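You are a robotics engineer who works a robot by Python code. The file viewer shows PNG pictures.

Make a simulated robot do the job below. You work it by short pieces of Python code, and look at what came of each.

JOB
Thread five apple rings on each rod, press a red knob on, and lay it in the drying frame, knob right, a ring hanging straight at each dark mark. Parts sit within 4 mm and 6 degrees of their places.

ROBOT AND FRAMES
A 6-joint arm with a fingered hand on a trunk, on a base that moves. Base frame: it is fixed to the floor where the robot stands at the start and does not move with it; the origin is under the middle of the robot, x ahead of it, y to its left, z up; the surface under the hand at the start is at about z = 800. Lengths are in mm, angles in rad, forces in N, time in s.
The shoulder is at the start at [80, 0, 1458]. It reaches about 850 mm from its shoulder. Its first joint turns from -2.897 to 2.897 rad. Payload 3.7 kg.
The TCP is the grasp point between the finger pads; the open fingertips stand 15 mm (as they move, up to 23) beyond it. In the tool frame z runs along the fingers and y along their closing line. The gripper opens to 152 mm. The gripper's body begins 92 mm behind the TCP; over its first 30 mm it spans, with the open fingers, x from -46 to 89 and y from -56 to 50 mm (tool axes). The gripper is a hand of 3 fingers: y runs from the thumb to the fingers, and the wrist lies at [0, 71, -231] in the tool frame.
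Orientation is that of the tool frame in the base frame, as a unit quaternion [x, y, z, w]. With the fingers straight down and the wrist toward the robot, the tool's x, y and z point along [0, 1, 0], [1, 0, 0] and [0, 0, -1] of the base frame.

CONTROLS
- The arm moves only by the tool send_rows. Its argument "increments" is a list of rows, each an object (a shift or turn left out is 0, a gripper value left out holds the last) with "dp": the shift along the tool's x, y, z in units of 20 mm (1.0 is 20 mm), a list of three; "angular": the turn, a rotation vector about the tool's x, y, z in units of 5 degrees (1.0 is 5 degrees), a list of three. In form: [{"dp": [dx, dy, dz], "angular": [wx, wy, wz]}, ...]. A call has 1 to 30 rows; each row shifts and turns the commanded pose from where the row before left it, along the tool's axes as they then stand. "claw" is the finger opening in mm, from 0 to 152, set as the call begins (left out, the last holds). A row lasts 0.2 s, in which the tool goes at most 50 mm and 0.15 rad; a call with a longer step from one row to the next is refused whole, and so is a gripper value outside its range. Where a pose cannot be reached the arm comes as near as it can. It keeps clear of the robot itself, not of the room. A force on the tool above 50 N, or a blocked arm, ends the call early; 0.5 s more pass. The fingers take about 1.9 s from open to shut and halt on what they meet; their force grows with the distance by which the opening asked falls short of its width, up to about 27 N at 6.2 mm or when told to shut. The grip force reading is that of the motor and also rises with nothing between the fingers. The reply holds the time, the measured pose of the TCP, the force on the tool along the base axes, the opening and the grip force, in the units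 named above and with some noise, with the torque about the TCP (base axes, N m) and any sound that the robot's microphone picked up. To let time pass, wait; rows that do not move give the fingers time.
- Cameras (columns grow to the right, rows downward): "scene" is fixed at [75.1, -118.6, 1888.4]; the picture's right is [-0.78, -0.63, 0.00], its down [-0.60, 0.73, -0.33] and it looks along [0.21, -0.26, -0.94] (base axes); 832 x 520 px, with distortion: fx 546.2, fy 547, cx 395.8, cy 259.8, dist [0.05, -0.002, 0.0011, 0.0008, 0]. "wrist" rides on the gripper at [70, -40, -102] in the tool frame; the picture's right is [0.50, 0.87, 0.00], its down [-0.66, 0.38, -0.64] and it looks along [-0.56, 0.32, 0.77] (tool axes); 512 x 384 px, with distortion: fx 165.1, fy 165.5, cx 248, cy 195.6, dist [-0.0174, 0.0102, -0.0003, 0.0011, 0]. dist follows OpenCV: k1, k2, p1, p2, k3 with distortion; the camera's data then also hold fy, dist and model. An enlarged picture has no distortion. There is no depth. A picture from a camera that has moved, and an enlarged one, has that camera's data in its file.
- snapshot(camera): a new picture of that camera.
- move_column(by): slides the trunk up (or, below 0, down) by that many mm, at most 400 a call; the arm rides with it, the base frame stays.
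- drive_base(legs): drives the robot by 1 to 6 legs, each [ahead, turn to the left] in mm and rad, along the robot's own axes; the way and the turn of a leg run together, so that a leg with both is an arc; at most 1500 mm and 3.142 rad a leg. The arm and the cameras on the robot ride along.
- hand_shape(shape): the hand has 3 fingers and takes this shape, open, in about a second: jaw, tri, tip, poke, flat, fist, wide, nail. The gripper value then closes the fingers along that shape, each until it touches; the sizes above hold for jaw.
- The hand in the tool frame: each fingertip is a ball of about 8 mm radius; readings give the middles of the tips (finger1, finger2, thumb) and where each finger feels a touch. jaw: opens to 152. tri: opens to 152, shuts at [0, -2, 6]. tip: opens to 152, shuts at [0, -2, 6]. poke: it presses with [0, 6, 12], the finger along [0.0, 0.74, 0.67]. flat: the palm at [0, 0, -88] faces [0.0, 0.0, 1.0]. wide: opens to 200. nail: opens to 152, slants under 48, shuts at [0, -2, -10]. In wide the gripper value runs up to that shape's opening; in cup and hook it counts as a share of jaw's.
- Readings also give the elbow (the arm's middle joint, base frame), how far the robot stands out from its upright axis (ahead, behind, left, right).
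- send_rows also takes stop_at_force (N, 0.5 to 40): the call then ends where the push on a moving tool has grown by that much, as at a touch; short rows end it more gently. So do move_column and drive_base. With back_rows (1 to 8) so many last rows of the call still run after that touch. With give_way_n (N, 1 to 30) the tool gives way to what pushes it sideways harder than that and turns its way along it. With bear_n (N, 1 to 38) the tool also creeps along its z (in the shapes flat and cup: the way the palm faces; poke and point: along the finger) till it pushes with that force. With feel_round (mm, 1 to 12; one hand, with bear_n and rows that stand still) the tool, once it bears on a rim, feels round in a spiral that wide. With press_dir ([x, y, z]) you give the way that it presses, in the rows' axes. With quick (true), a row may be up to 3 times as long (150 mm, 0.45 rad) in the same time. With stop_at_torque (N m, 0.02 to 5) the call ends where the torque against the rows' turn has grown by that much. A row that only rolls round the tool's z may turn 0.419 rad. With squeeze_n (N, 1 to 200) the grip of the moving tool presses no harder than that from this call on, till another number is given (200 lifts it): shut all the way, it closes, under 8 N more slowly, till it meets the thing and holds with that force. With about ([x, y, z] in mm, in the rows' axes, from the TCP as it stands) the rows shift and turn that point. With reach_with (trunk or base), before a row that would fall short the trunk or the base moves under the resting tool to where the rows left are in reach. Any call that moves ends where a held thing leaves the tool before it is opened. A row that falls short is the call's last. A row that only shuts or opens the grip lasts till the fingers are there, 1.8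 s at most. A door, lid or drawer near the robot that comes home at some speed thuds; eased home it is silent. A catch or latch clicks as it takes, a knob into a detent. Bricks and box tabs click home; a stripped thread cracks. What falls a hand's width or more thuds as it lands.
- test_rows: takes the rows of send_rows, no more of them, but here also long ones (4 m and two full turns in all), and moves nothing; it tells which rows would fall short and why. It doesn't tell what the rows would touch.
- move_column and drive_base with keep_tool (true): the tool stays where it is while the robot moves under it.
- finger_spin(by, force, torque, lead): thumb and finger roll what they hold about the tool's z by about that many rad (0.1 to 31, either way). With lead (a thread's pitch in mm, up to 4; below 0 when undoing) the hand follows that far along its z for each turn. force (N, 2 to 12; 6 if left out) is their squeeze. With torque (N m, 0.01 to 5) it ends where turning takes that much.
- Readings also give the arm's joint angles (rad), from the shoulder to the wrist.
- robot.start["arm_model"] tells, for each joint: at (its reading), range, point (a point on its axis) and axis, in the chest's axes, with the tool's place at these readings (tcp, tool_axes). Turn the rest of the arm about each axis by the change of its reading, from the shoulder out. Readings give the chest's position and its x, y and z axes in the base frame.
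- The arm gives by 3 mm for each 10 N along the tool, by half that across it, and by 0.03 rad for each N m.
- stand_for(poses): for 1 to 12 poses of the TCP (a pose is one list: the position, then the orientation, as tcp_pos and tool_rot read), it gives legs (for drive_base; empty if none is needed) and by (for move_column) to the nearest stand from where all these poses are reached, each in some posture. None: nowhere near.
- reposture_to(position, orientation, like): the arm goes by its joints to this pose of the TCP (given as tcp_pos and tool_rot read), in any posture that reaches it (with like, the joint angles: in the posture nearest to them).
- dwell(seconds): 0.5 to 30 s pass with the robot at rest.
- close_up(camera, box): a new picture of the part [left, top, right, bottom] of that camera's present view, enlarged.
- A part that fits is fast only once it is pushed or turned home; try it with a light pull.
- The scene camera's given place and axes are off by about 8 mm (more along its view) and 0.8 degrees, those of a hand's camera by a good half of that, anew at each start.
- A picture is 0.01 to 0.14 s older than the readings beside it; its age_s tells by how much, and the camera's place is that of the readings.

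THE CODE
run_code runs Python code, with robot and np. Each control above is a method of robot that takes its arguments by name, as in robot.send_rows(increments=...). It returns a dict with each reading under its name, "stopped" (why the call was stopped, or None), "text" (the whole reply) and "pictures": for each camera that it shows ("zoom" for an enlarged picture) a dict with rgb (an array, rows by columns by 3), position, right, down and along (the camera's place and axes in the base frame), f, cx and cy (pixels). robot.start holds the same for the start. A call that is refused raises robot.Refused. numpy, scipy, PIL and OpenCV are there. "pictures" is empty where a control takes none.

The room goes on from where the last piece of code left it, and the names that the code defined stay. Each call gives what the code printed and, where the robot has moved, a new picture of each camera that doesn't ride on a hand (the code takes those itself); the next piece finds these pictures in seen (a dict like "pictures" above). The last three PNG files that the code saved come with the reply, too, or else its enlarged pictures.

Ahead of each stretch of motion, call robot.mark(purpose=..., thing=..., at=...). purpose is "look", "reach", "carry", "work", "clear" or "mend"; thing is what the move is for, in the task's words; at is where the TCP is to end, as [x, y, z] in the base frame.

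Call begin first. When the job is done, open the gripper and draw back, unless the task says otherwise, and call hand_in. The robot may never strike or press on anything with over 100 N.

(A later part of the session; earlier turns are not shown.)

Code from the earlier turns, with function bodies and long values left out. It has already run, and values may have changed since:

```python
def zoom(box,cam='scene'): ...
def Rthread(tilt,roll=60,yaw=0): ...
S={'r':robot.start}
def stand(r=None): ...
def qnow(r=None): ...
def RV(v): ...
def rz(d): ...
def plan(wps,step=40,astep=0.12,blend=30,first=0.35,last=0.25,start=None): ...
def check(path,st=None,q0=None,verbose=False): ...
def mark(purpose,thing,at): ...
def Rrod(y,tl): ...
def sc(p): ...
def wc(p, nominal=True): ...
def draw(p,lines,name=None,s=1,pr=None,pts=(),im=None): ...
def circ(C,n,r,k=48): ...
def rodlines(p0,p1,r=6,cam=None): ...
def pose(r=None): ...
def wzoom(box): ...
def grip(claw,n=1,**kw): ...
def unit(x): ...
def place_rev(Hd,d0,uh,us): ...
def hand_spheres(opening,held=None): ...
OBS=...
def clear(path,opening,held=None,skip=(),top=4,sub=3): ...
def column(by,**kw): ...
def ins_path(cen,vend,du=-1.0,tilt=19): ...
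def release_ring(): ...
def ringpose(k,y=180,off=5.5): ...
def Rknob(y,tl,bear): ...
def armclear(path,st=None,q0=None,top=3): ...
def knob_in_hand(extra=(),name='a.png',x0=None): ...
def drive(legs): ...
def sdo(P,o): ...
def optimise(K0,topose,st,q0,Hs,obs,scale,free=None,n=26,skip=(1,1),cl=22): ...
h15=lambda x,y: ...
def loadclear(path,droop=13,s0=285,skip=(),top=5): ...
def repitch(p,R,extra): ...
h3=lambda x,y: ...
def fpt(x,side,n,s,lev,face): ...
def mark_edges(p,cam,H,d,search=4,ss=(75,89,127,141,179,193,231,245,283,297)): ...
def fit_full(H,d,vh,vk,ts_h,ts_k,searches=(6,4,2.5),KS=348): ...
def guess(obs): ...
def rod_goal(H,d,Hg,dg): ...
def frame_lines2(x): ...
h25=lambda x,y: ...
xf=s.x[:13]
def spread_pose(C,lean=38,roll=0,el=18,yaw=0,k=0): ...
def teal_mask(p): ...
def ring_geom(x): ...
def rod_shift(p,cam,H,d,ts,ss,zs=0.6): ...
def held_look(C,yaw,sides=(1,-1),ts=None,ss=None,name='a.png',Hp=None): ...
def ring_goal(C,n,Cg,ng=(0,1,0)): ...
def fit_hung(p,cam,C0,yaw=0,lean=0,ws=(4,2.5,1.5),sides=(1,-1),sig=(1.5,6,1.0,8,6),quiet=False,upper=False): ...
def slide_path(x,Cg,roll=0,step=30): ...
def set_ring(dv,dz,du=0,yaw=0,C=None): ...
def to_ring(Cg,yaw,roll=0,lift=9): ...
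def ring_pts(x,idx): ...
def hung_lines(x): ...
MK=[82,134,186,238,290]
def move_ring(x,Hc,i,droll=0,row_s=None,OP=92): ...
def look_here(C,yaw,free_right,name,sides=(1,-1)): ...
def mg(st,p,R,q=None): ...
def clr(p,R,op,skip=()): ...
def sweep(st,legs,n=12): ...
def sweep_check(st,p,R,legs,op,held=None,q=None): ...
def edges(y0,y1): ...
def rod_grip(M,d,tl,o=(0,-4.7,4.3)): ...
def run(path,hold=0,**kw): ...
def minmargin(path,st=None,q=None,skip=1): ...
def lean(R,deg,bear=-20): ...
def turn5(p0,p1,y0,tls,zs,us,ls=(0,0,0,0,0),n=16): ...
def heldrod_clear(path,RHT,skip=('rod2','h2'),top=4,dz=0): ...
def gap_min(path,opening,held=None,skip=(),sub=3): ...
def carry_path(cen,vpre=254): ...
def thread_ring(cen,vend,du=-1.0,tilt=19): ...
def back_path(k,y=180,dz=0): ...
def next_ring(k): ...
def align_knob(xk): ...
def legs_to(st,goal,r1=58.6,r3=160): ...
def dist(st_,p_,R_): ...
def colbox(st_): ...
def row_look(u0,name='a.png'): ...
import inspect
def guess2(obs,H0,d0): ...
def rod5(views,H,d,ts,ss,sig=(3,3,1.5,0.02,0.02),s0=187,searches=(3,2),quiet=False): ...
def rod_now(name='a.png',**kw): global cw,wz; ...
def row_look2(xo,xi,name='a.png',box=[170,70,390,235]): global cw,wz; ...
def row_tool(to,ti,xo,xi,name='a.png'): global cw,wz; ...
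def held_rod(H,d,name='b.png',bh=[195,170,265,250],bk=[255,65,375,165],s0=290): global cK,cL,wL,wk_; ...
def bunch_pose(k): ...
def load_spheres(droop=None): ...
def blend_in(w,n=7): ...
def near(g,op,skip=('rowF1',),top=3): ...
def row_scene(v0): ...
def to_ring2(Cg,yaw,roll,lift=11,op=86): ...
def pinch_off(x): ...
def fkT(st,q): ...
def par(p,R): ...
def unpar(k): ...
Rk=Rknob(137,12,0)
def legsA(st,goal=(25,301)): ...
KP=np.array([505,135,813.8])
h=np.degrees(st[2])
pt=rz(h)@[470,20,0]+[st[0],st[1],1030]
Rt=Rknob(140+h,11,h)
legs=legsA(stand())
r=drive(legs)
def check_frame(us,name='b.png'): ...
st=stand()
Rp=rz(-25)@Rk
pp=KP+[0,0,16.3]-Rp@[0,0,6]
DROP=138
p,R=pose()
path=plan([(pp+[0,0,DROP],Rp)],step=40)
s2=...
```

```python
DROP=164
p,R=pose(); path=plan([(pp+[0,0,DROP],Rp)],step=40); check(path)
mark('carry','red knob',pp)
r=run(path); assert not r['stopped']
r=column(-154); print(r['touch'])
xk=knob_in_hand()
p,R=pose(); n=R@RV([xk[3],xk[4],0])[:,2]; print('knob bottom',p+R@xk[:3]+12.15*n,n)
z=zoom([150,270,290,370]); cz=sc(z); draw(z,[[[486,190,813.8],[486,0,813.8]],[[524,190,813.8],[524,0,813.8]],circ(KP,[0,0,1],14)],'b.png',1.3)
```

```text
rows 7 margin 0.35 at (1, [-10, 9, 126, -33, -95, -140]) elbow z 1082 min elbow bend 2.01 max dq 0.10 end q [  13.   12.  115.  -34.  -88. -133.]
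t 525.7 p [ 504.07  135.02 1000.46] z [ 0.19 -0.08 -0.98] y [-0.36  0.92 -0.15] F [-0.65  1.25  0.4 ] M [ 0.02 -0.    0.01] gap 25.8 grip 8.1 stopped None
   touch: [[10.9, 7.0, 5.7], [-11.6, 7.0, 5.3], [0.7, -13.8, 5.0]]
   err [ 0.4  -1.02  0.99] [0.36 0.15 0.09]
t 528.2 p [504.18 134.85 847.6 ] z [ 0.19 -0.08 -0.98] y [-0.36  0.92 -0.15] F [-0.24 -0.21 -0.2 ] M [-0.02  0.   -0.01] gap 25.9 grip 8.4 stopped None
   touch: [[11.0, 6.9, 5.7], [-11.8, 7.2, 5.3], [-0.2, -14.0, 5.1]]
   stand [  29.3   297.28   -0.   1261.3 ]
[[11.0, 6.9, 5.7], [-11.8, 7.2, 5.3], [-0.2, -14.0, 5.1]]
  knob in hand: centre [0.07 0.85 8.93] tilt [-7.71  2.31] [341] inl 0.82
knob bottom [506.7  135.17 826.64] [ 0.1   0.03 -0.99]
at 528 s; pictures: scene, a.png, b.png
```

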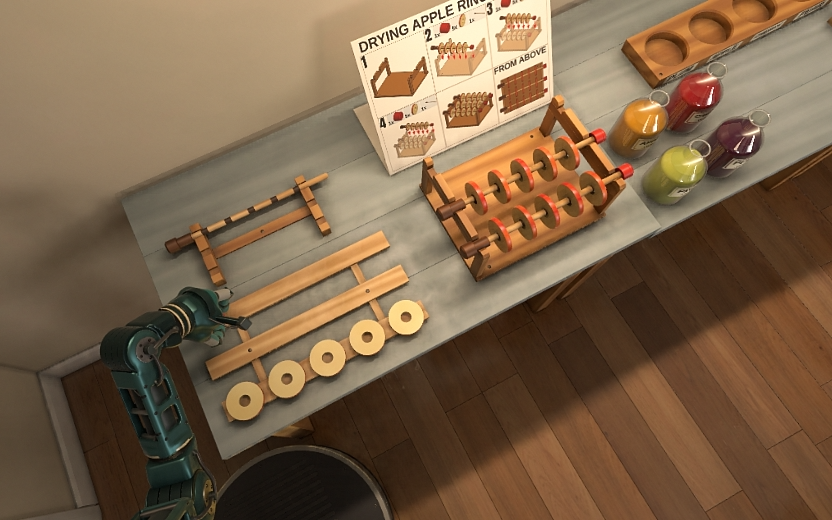

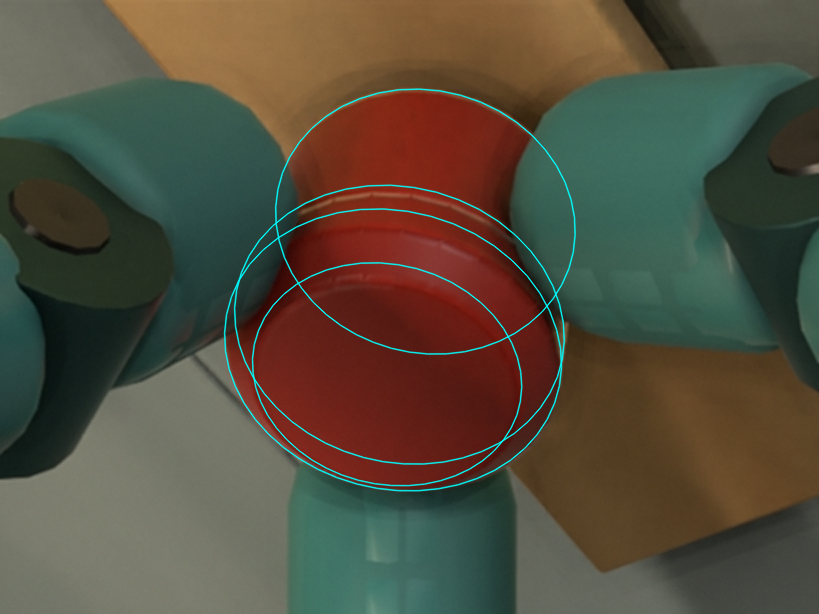

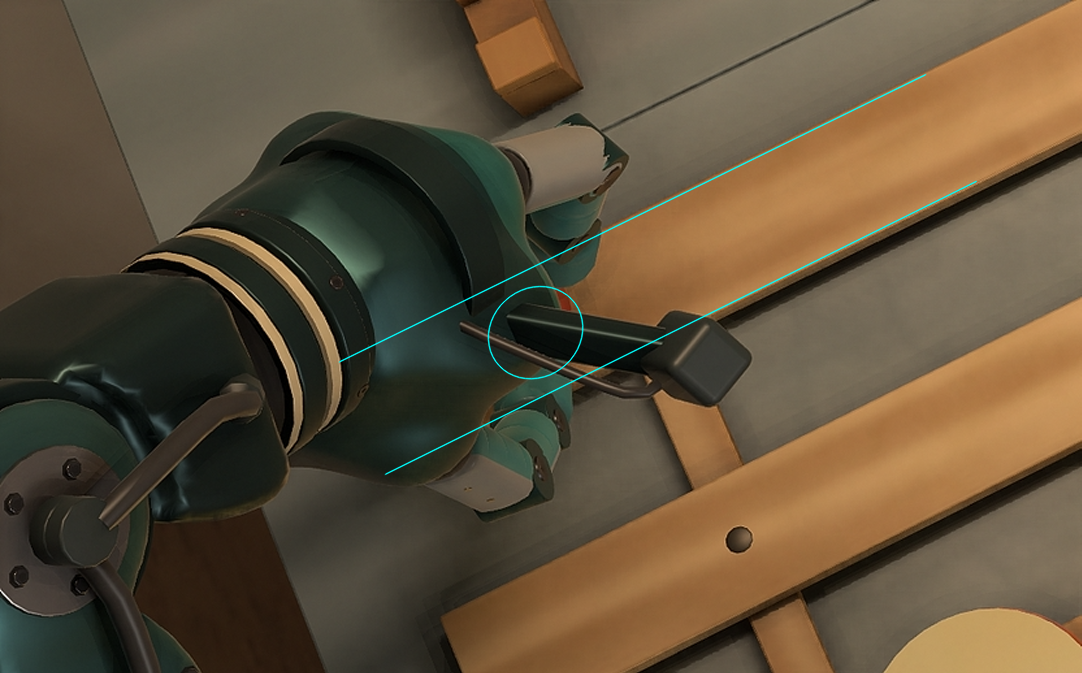

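```python
r=column(-12,stop_at_force=2.5)
mark('clear','red knob',pose()[0]+[0,0,35])
r=grip(40)
OBS['kp']=('c',KP+[1,0,0],KP+[1,0,24.5],14)
st=stand(); SG=134; d3n=np.array([0,-1.,0]); H3n=np.array([688.5,172,829.8])
z=zoom([160,160,340,265]); cz=sc(z); H3n=rod_shift(z,cz,H3n,d3n,np.r_[92:124:3,144:176:3,196:228:3,248:280:3,325:360:3],(75,89,127,141,179,193,231,245,283),zs=0.2)
g=rod_grip(H3n+d3n*SG,d3n,36,o=(0,-4.7,5)); gh=(g[0]-g[1][:,2]*24,g[1]); p,R=pose(); print(g[0],dist(st,*g))
k_0=par(p+[0,0,32],R); k_1=par(*gh); print(k_0,k_1)
K0=np.array([k_0+(k_1-k_0)*t for t in np.linspace(0,1,4)]); K0[1:3,2]=[880,875]; K0[1:3,4]=[-28,-38]
w,Kk=optimise(K0,unpar,st,qnow(),hand_spheres(40),[OBS[n] for n in ('table','barL','kp','rod3','h3','slat2','strip')],[30,30,30,5,5,15],n=16,cl=14)
path=plan([(p+[0,0,18],R)]+w[1:],step=36,astep=0.14,blend=10); check(path); clear(path,40); print(Kk.round()[::2])
```

```text
t 529.7 p [503.82 134.9  835.9 ] z [ 0.19 -0.08 -0.98] y [-0.36  0.92 -0.15] F [-0.26  0.1   0.7 ] M [ 0.04 -0.   -0.01] gap 25.9 grip 8.2 stopped None
   touch: [[11.3, 7.2, 6.3], [-12.3, 7.8, 5.4], [0.5, -13.7, 4.3]]
   stand [  28.46  297.46   -0.   1248.  ]
t 530.9 p [503.65 134.92 835.91] z [ 0.19 -0.08 -0.98] y [-0.36  0.92 -0.15] F [-0.24 -0.21  0.  ] M [-0.03 -0.02 -0.01] gap 39.9 grip 0.1 stopped None
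   mean force: [-0.25, -0.2, 0.28]
   tips [[23.5, 14.2, 5.9], [-23.4, 14.2, 5.9], [0.6, -27.3, 6.4]]
  rod end [687.6 171.2 829.7] n 112 44 inl 0.65
[688.49  37.21 836.55] 594
[503.65 134.92 867.91  -4.82 -10.84 112.17] [674.39  37.21 855.97   0.   -36.     0.  ]
  cost 0.6
rows 18 margin 0.16 at (15, [26, 50, 55, -10, -106, -39]) elbow z 922 min elbow bend 0.88 max dq 0.14 end q [  28.   52.   50.   -2. -106.  -29.]
  clear [('kp', (2.4, 1, 0)), ('slat2', (4.1, 0, 0)), ('rod3', (13.8, 16, 0)), ('table', (14.2, 0, 0))]
[[504. 135. 868.  -5. -11. 112.]
 [533. 118. 879.  -4. -14. 100.]
 [562. 101. 887.  -3. -17.  87.]
 [591.  84. 888.  -3. -20.  75.]
 [618.  69. 882.  -2. -24.  62.]
 [640.  56. 873.  -1. -27.  48.]
 [657.  47. 865.  -1. -30.  33.]
 [667.  41. 860.  -0. -33.  17.]
 [674.  37. 856.   0. -36.   0.]]
at 531 s; pictures: scene, 916_zoom.png
```

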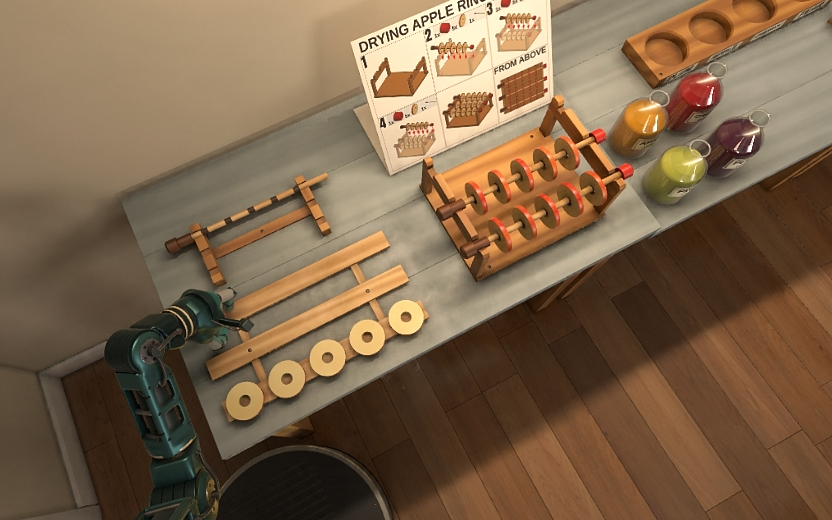

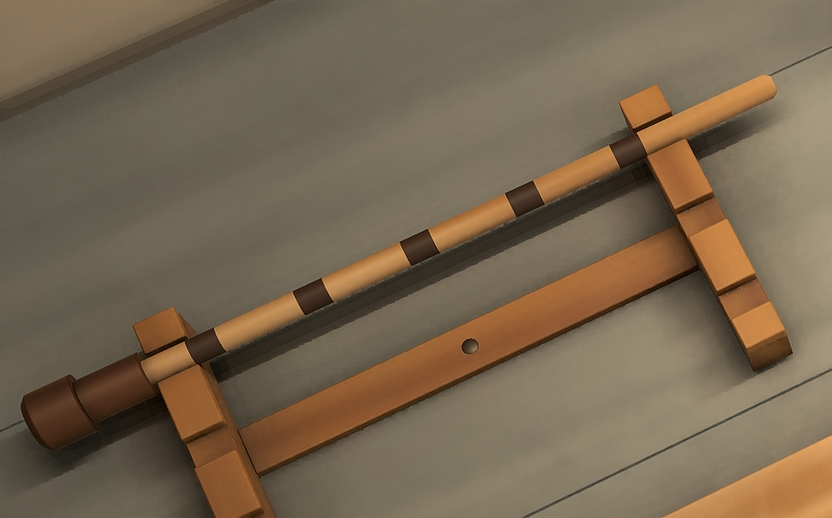

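```python
armclear(path+[g]); assert minmargin(path)>0.05
mark('reach','rod',g[0])
r=run(path,hold=1); assert not r['stopped']
SG=134
wz=wzoom([150,60,400,248]); cw=wc(wz)
H3,d3=rod5([(wz,cw)],H3n,d3n,np.r_[92:124:3,144:176:3,196:228:3,248:280:3],(75,89,127,141,179,193,231,245),s0=SG,sig=(3,3,1.5,0.01,0.005))
draw(wz,rodlines(H3,H3+d3*364,6,cw),'a.png',2.5)
```

```text
arm [('table', (69, 1, 2)), ('ring0', (84, 4, 2)), ('slat0', (88, 4, 2))]
t 534.8 p [674.28  36.83 855.97] z [ 0.59 -0.01 -0.81] y [ 0.81 -0.    0.59] F [-0.36  0.83  0.3 ] M [ 0.01 -0.01  0.  ] gap 40.3 grip 0.1 stopped None
   err [-0.3  -1.07  0.02] [-0.46  0.08 -0.33]
  rod H [689.3 172.7 829.2] d [-0. -1. -0.] M [688.8  38.7 829.2] n [(88, 40)] inl 0.92 | in tool [ 2.2 -4.  30.2] [-1.   -0.    0.01]
at 535 s; pictures: scene, a.png
```

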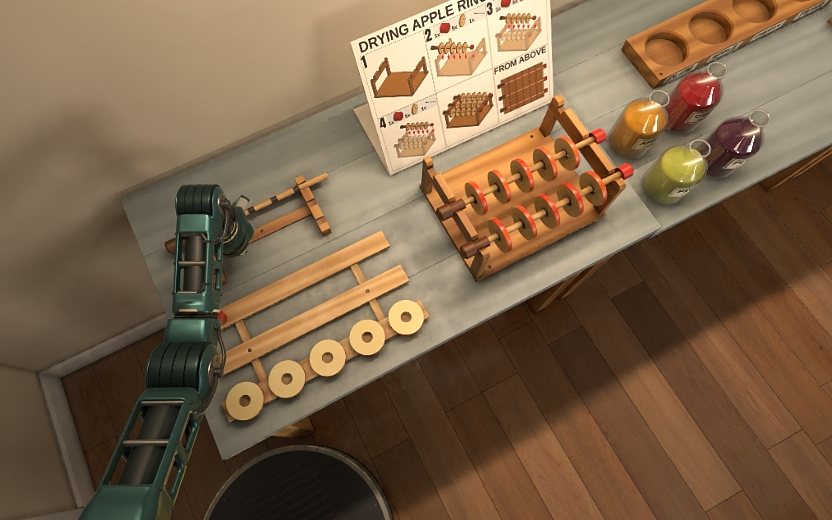

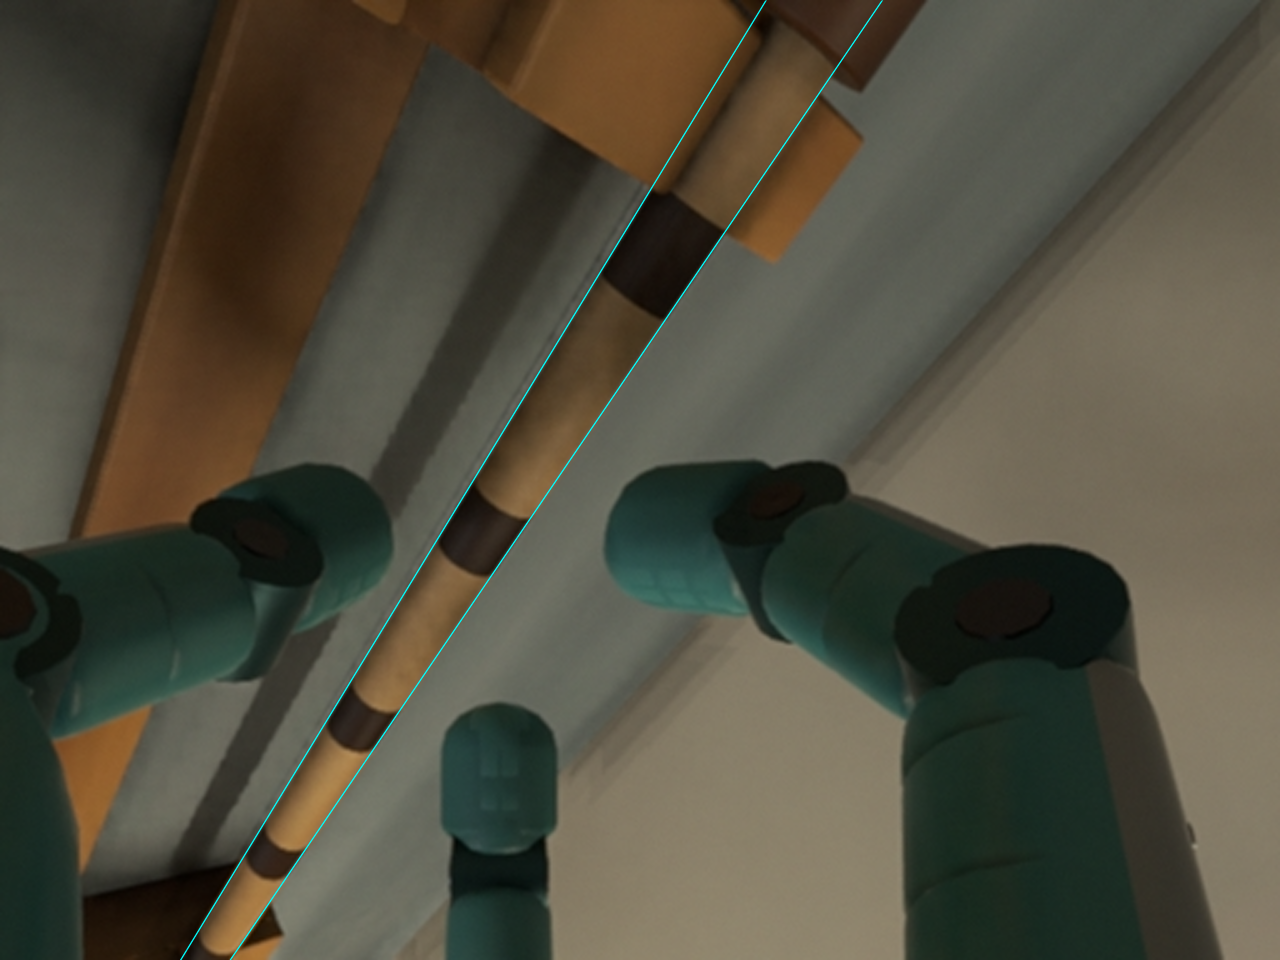

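```python
p,R=pose(); o=R.T@(H3+d3*SG-p); pn=p+R@[0,o[1]+5.0,o[2]-4.3]; print(pn,dist(stand(),pn,R),near((pn,R),32,skip=('rod3',)))
r=run(plan([(pn,R)],step=14),hold=1,claw=32.,stop_at_force=3)
TS3=np.r_[92:124:3,144:176:3,196:228:3,248:280:3]; SS3=(75,89,127,141,179,193,231,245)
def rod3_now(H,d,sig=(3,3,1.5,0.01,0.005),searches=(3,2)):
    global wz,cw
    wz=wzoom([150,60,400,248]); cw=wc(wz); H,d=rod5([(wz,cw)],H,d,TS3,SS3,s0=SG,sig=sig,searches=searches); draw(wz,rodlines(H,H+d*364,6,cw),'a.png',2.5); return H,d
H3,d3=rod3_now(H3,d3); p,R=pose(); o=R.T@(H3+d3*SG-p)
if not r['stopped'] and 3.3<o[2]<5.6:
    r=grip(12,squeeze_n=7); H3,d3=rod3_now(H3,d3)
```

```text
[690.3   36.58 835.65] 596 [(1, 'strip', 13), (6, 'table', 12), (24, 'barL', 1)]
t 536.6 p [690.02  37.06 835.78] z [ 0.59 -0.01 -0.81] y [0.81 0.   0.59] F [-0.25  0.33  0.7 ] M [ 0.01  0.   -0.02] gap 31.7 grip 0.0 stopped None
   err [-0.81  1.38  0.35] [0.01 0.04 0.16]
  rod H [690.5 171.1 828.4] d [-0.01 -1.    0.  ] M [689.6  37.1 828.4] n [(61, 36)] inl 0.95 | in tool [ 0.1 -4.6  5.7] [-1.   -0.01  0.  ]
at 537 s; pictures: scene, a.png
```

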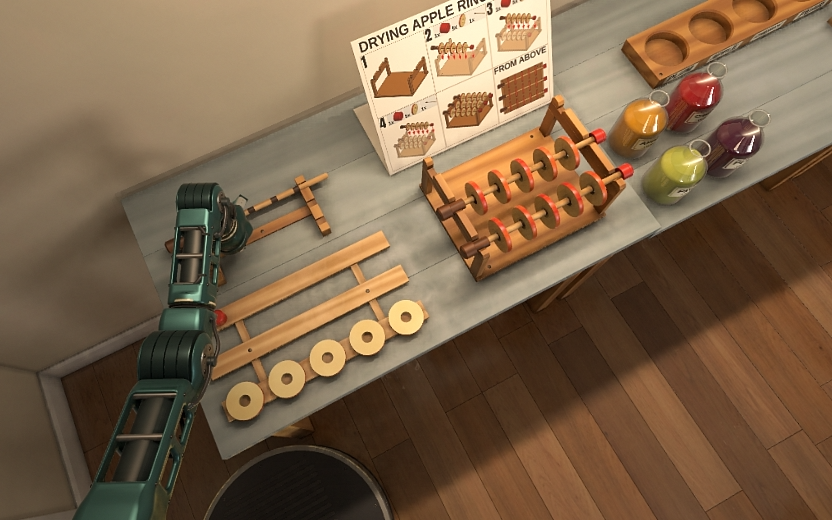

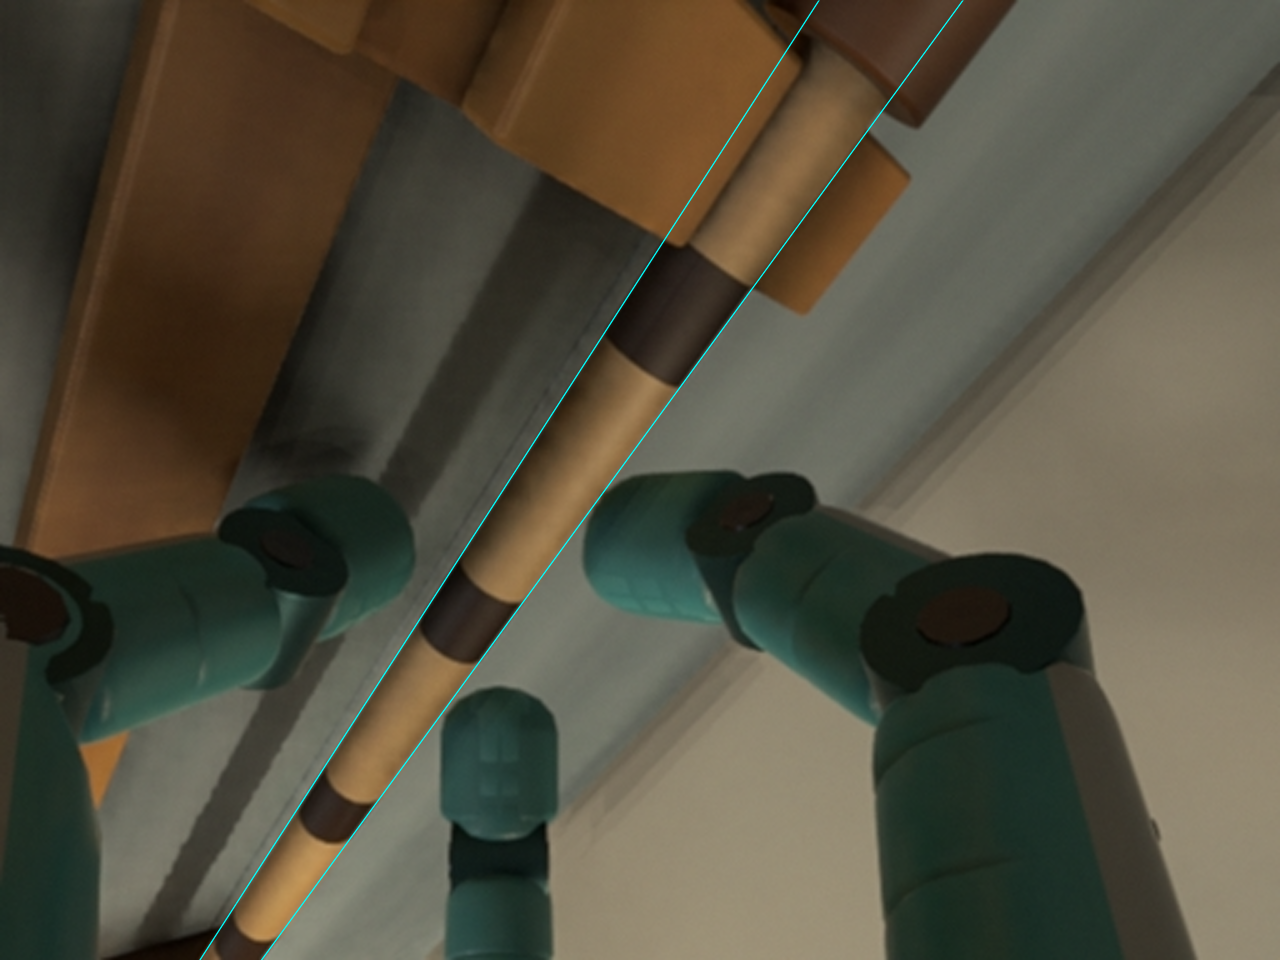

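```python
p,R=pose(); r=run([(p,R),(p+R@[0,0.3,0.9],R)],hold=3,claw=12.,squeeze_n=7); print(r['fingertips'])
H3,d3=rod3_now(H3,d3)
p,R=pose(); HT=R.T@(H3-p); DT=R.T@d3
def rod_sph(): return np.vstack([hand_spheres(18),[[*(HT+DT*t),14 if t<60 else 7] for t in np.linspace(0,364,20)]])
def rod_clear(path,skip=('rod3','h3'),top=5):
    Hs=rod_sph(); best={}
    for i,(pp,RR) in enumerate(path):
        P=pp+Hs[:,:3]@RR.T
        for n,o in OBS.items():
            if n in skip: continue
            dd=sdo(P,o)-Hs[:,3]; j=np.argmin(dd)
            if n not in best or dd[j]<best[n][0]: best[n]=(round(float(dd[j])),i,int(j))
    print('  ',sorted(best.items(),key=lambda x:x[1][0])[:top])
w=turn5(p+[-4,0,30],[592,11,868],0,[36,46,38,8,0],[0,12,16,10,0],[0,-14,-26,-18,0])
path=plan([(p+[-1,0,14],R)]+w[1:],step=30,astep=0.13,blend=6); check(path); rod_clear(path[2:]); armclear(path)
```

```text
t 538.5 p [690.54  37.26 835.1 ] z [ 0.59 -0.01 -0.81] y [0.81 0.   0.59] F [ 3.53 -0.11  0.5 ] M [-0.   -0.04 -0.04] gap 17.7 grip 6.8 stopped None
   mean force: [1.94, -1.0, 0.31] | touch: [[11.8, 1.0, 3.4], [-12.4, 1.4, 4.4], [0.3, -10.9, 4.7]]
   err [-0.72  0.61 -0.36] [0.01 0.04 0.01]
[[11.6, 7.8, 5.0], [-11.4, 6.8, 5.7], [-1.0, -16.5, 5.6]]
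  rod H [689.6 171.2 829.1] d [-0.01 -1.    0.  ] M [688.8  37.2 829.2] n [(52, 33)] inl 0.97 | in tool [ 0.  -4.8  3.7] [-1.   -0.01  0.  ]
rows 29 margin 0.05 at (12, [19, 45, 69, -1, -112, 56]) elbow z 1006 min elbow bend 0.63 max dq 0.19 end q [ 35.  41.  75.  22. -82. 149.]
   [('barL', (7, 0, 25)), ('barR', (14, 0, 38)), ('strip', (25, 0, 13)), ('kp', (25, 21, 37)), ('table', (31, 0, 12))]
  arm [('ring0', (115, 7, 2)), ('slat0', (125, 7, 2)), ('ring1', (132, 29, 2))]
at 539 s; pictures: scene, a.png
```

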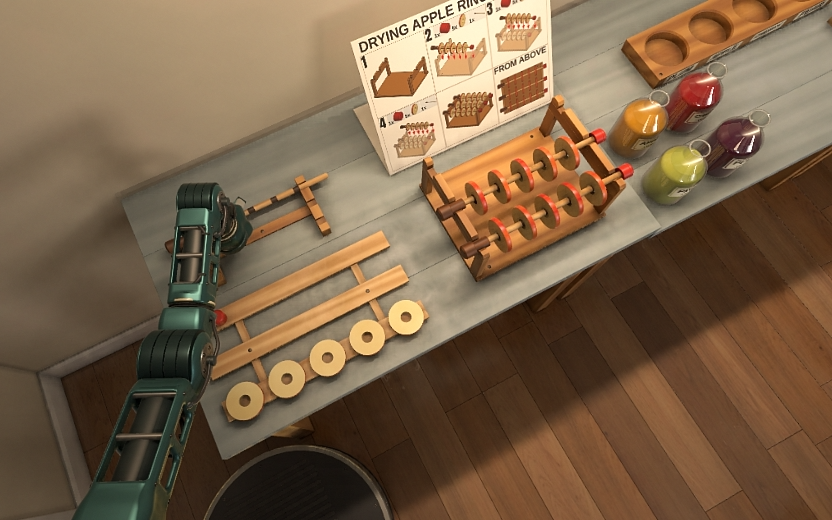

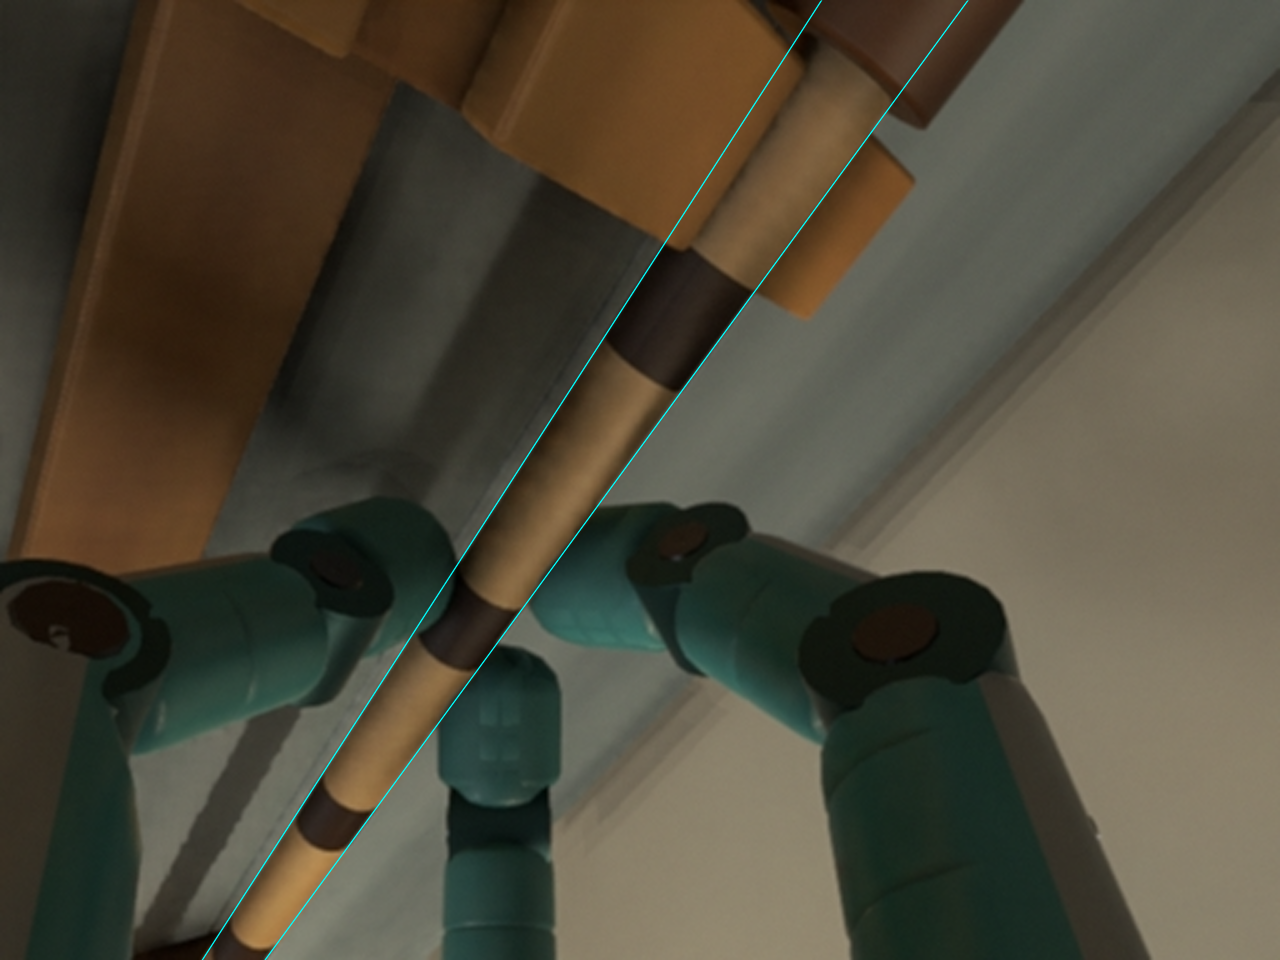

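```python
tp=lambda k:(np.array(k[:3]),Rrod(k[3],k[4]))
K0=np.array([[*(p+[-3,0,28]),0,36],[655,30,876,-45,48],[620,24,880,-90,40],[600,17,876,-135,10],[592,11,866,-180,0]],float)
w,Kk=optimise(K0,tp,stand(),qnow(),rod_sph(),[OBS[n] for n in ('table','barL','barR','kp','strip','wall','slat2')],[20,20,15,10,6],n=22,cl=14)
path=plan([(p+[-1.5,0,13],R)]+w[1:],step=30,astep=0.135,blend=6); check(path); rod_clear(path[2:]); armclear(path); print(Kk.round()[::3])
```

```text
cost 1.4
rows 27 margin 0.16 at (5, [25, 48, 57, 0, -106, 3]) elbow z 1014 min elbow bend 0.63 max dq 0.15 end q [ 35.  41.  75.  22. -82. 149.]
   [('barL', (8, 0, 25)), ('barR', (14, 0, 38)), ('kp', (21, 19, 37)), ('strip', (25, 0, 13)), ('table', (32, 0, 12))]
  arm [('ring0', (122, 27, 2)), ('ring1', (131, 27, 2)), ('slat0', (133, 27, 2))]
[[ 688.   37.  863.    0.   36.]
 [ 683.   27.  863.  -25.   40.]
 [ 670.   21.  865.  -50.   41.]
 [ 648.   21.  869.  -74.   38.]
 [ 624.   22.  872.  -98.   32.]
 [ 607.   21.  873. -122.   23.]
 [ 597.   18.  872. -146.   14.]
 [ 593.   13.  868. -172.    3.]]
at 539 s; pictures: none, as the robot has not moved
```

```python
assert minmargin(path)>0.05
mark('carry','rod',[593,11,828])
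r=run(path,hold=1); print(r['fingertips']); assert not r['stopped']
OBS.pop('rod3',None); OBS.pop('h3',None)
p,R=pose(); H3,d3=rod3_now(p+R@HT,R@DT,sig=(3,3,3,0.05,0.05),searches=(5,3,2))
z=zoom([130,195,350,320]); cz=sc(z); draw(z,rodlines(H3,H3+d3*364,6,cz)+[circ(H3,d3,14)],'b.png',1.6)
```

```text
t 544.2 p [592.16  10.19 866.47] z [ 0.01  0.01 -1.  ] y [-1.   -0.   -0.01] F [-0.36  0.83  0.1 ] M [ 0.   -0.01 -0.02] gap 17.7 grip 6.9 stopped None
   touch: [[10.1, -0.4, 3.6], [-10.1, -0.1, 3.9], [0.1, -12.8, 6.5]]
   err [ 0.45 -2.31  1.34] [ 0.36 -0.3   0.12]
[[9.7, 5.9, 4.5], [-10.0, 5.6, 2.4], [0.1, -17.7, 5.3]]
  rod H [ 597.  -124.2  855.2] d [0.01 1.   0.06] M [598.    9.5 862.7] n [(53, 30)] inl 0.88 | in tool [ 0.7 -5.8  3.8] [-1.   -0.01 -0.05]
at 544 s; pictures: scene, a.png, b.png
```

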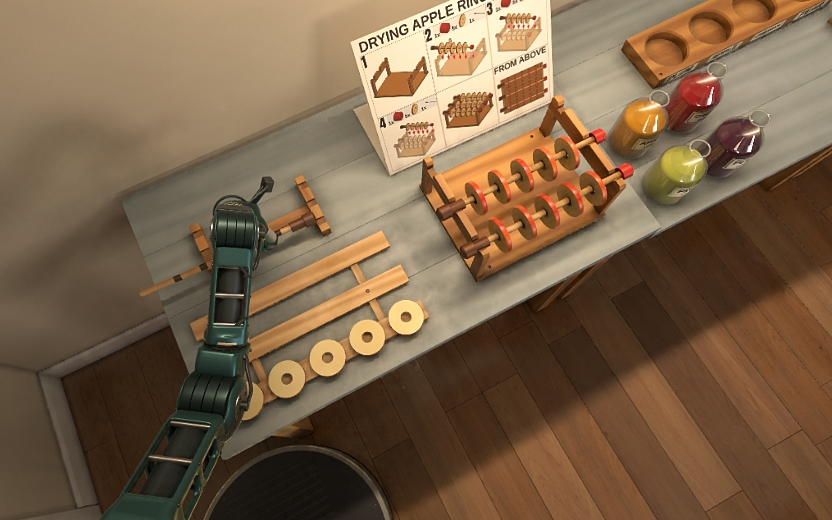

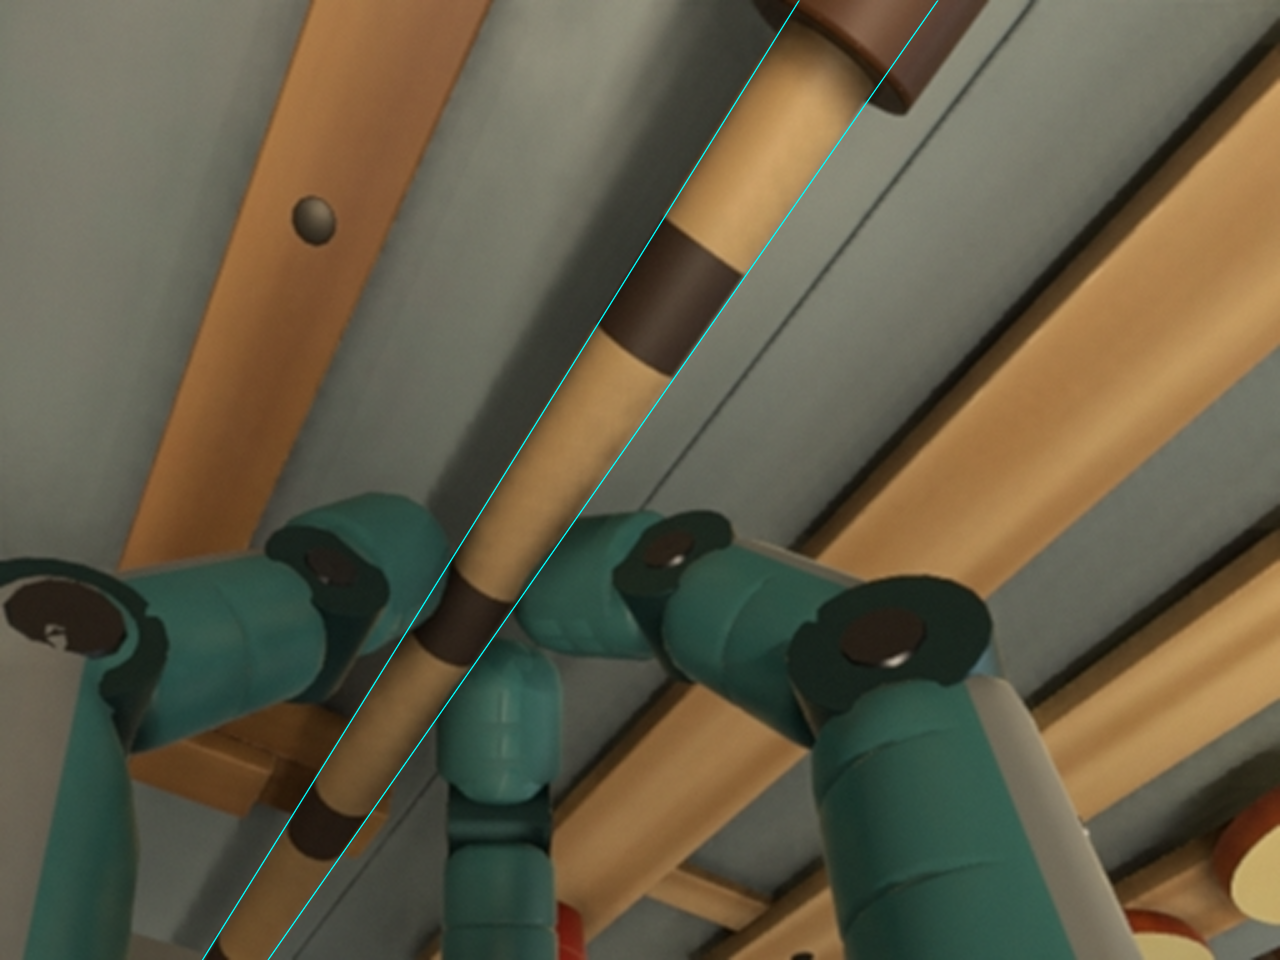

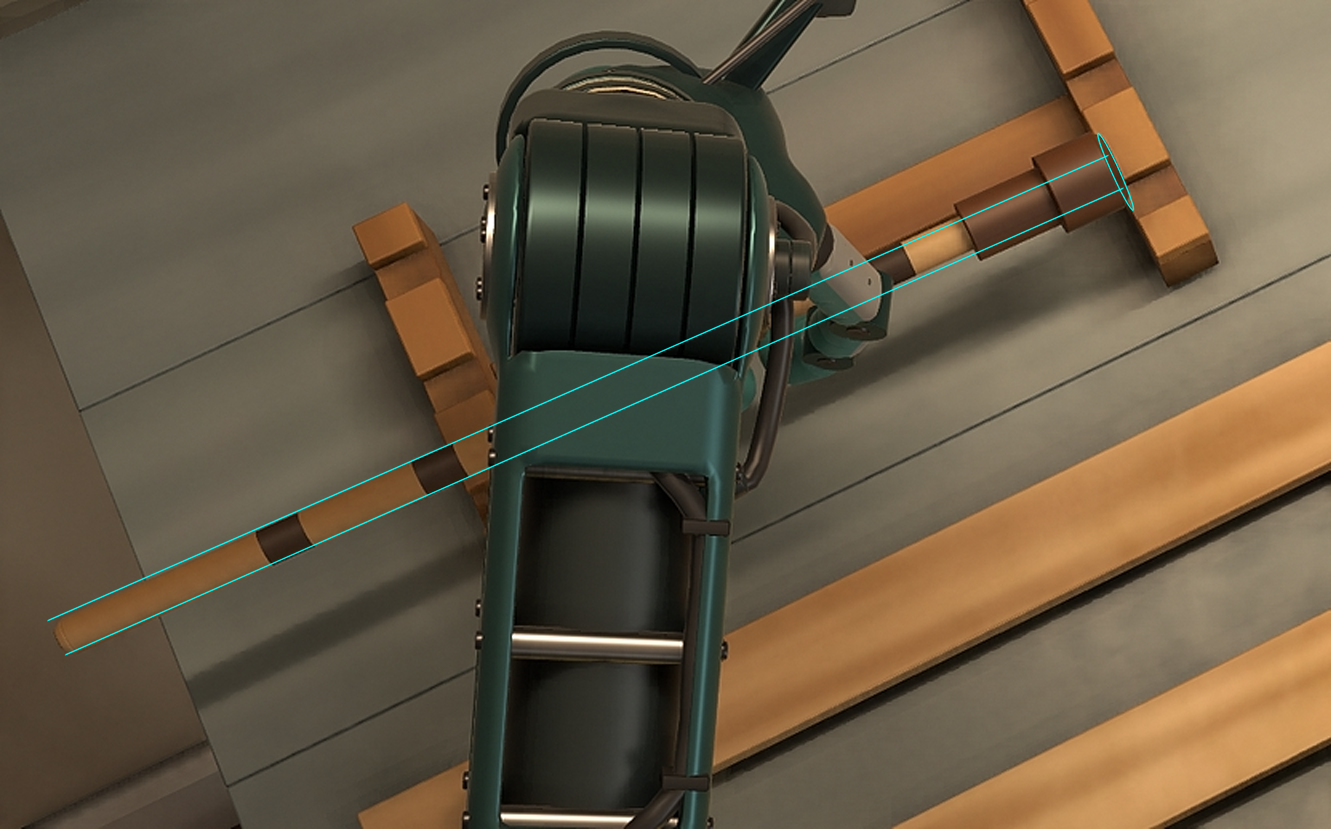

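```python
Hs_,ds_=rod5([(z,cz)],H3,d3,np.r_[58:72:2,248:280:3,300:358:3],(75,231,245,283,297),s0=SG,sig=(3,3,0.5,0.02,0.01),searches=(4,2,1.5))
Hb,db=rod5([(wz,cw),(z,cz)],H3,d3,np.r_[58:72:2,92:124:3,144:176:3,196:228:3,248:280:3,300:358:3],(75,89,127,141,179,193,231,245,283,297),s0=SG,sig=(3,3,3,0.05,0.05))
Hd=(Hs_+Hb)/2; d0=unit(ds_+db)
p1,R1,H1,d1=place_rev(Hd,d0,600.5,598.3); p,R=pose(); print(Hd,d0,p1-p)
path=plan([(p1+[0,2.5,14],R1),(p1+[0,1.2,4],R1),(p1+[0,0.3,0.3],R1)],step=10,blend=4); check(path); clear(path,30)
r=run(path,hold=1,stop_at_force=3)
p,R=pose(); H3,d3=rod3_now(H1,d1,sig=(3,3,3,0.05,0.05),searches=(5,3,2)); print(H3+d3*218)
z=zoom([130,195,350,320]); cz=sc(z); Hs_,ds_=rod5([(z,cz)],H3,d3,np.r_[58:72:2,248:280:3,300:358:3],(75,231,245,283,297),s0=SG,sig=(3,3,0.5,0.02,0.01),searches=(4,2,1.5)); draw(z,rodlines(Hs_,Hs_+ds_*364,6,cz)+[circ(Hs_,ds_,14)],'b.png',1.6)
```

```text
rod H [ 598.8 -124.9  855.6] d [-0.    1.    0.05] M [598.7   8.9 862.8] n [(76, 25)] inl 0.95 | in tool [ 1.3 -6.6  3.7] [-1.   -0.   -0.05]
  rod H [ 597.9 -124.9  857.7] d [0.   1.   0.04] M [598.3   8.9 863.7] n [(67, 29), (85, 26)] inl 0.87 | in tool [ 1.3 -6.2  2.8] [-1.   -0.01 -0.04]
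[ 598.33 -124.9   856.67] [0.   1.   0.05] [  0.6    1.87 -39.96]
rows 7 margin 0.41 at (1, [35, 41, 74, 22, -81, 148]) elbow z 1008 min elbow bend 1.20 max dq 0.02 end q [ 35.  40.  69.  24. -76. 145.]
  clear [('strip', (8.3, 6, 12)), ('table', (10.0, 6, 0)), ('barL', (36.3, 6, 8)), ('slat2', (43.8, 6, 7))]
t 546.5 p [592.39  11.92 826.93] z [ 0.01  0.01 -1.  ] y [-1.   -0.01 -0.01] F [-0.21  1.    0.5 ] M [0.01 0.   0.  ] gap 17.8 grip 6.7 stopped None
   touch: [[10.0, -0.2, 3.5], [-10.3, -1.4, 4.1], [-0.5, -12.0, 6.3]]
   err [-1.06 -1.26  0.33] [-0.44 -0.05 -0.12]
  rod H [ 599.5 -122.1  814. ] d [-0.01  1.    0.07] M [598.5  11.6 823.4] n [(54, 29)] inl 0.92 | in tool [ 0.5 -6.1  3.6] [-1.   -0.01 -0.06]
[597.87  95.35 829.22]
  rod H [ 599.  -123.   814.5] d [-0.01  1.    0.07] M [598.1  10.7 823.2] n [(76, 25)] inl 0.95 | in tool [ 1.4 -5.7  3.8] [-1.   -0.01 -0.05]
at 546 s; pictures: scene, a.png, b.png
```

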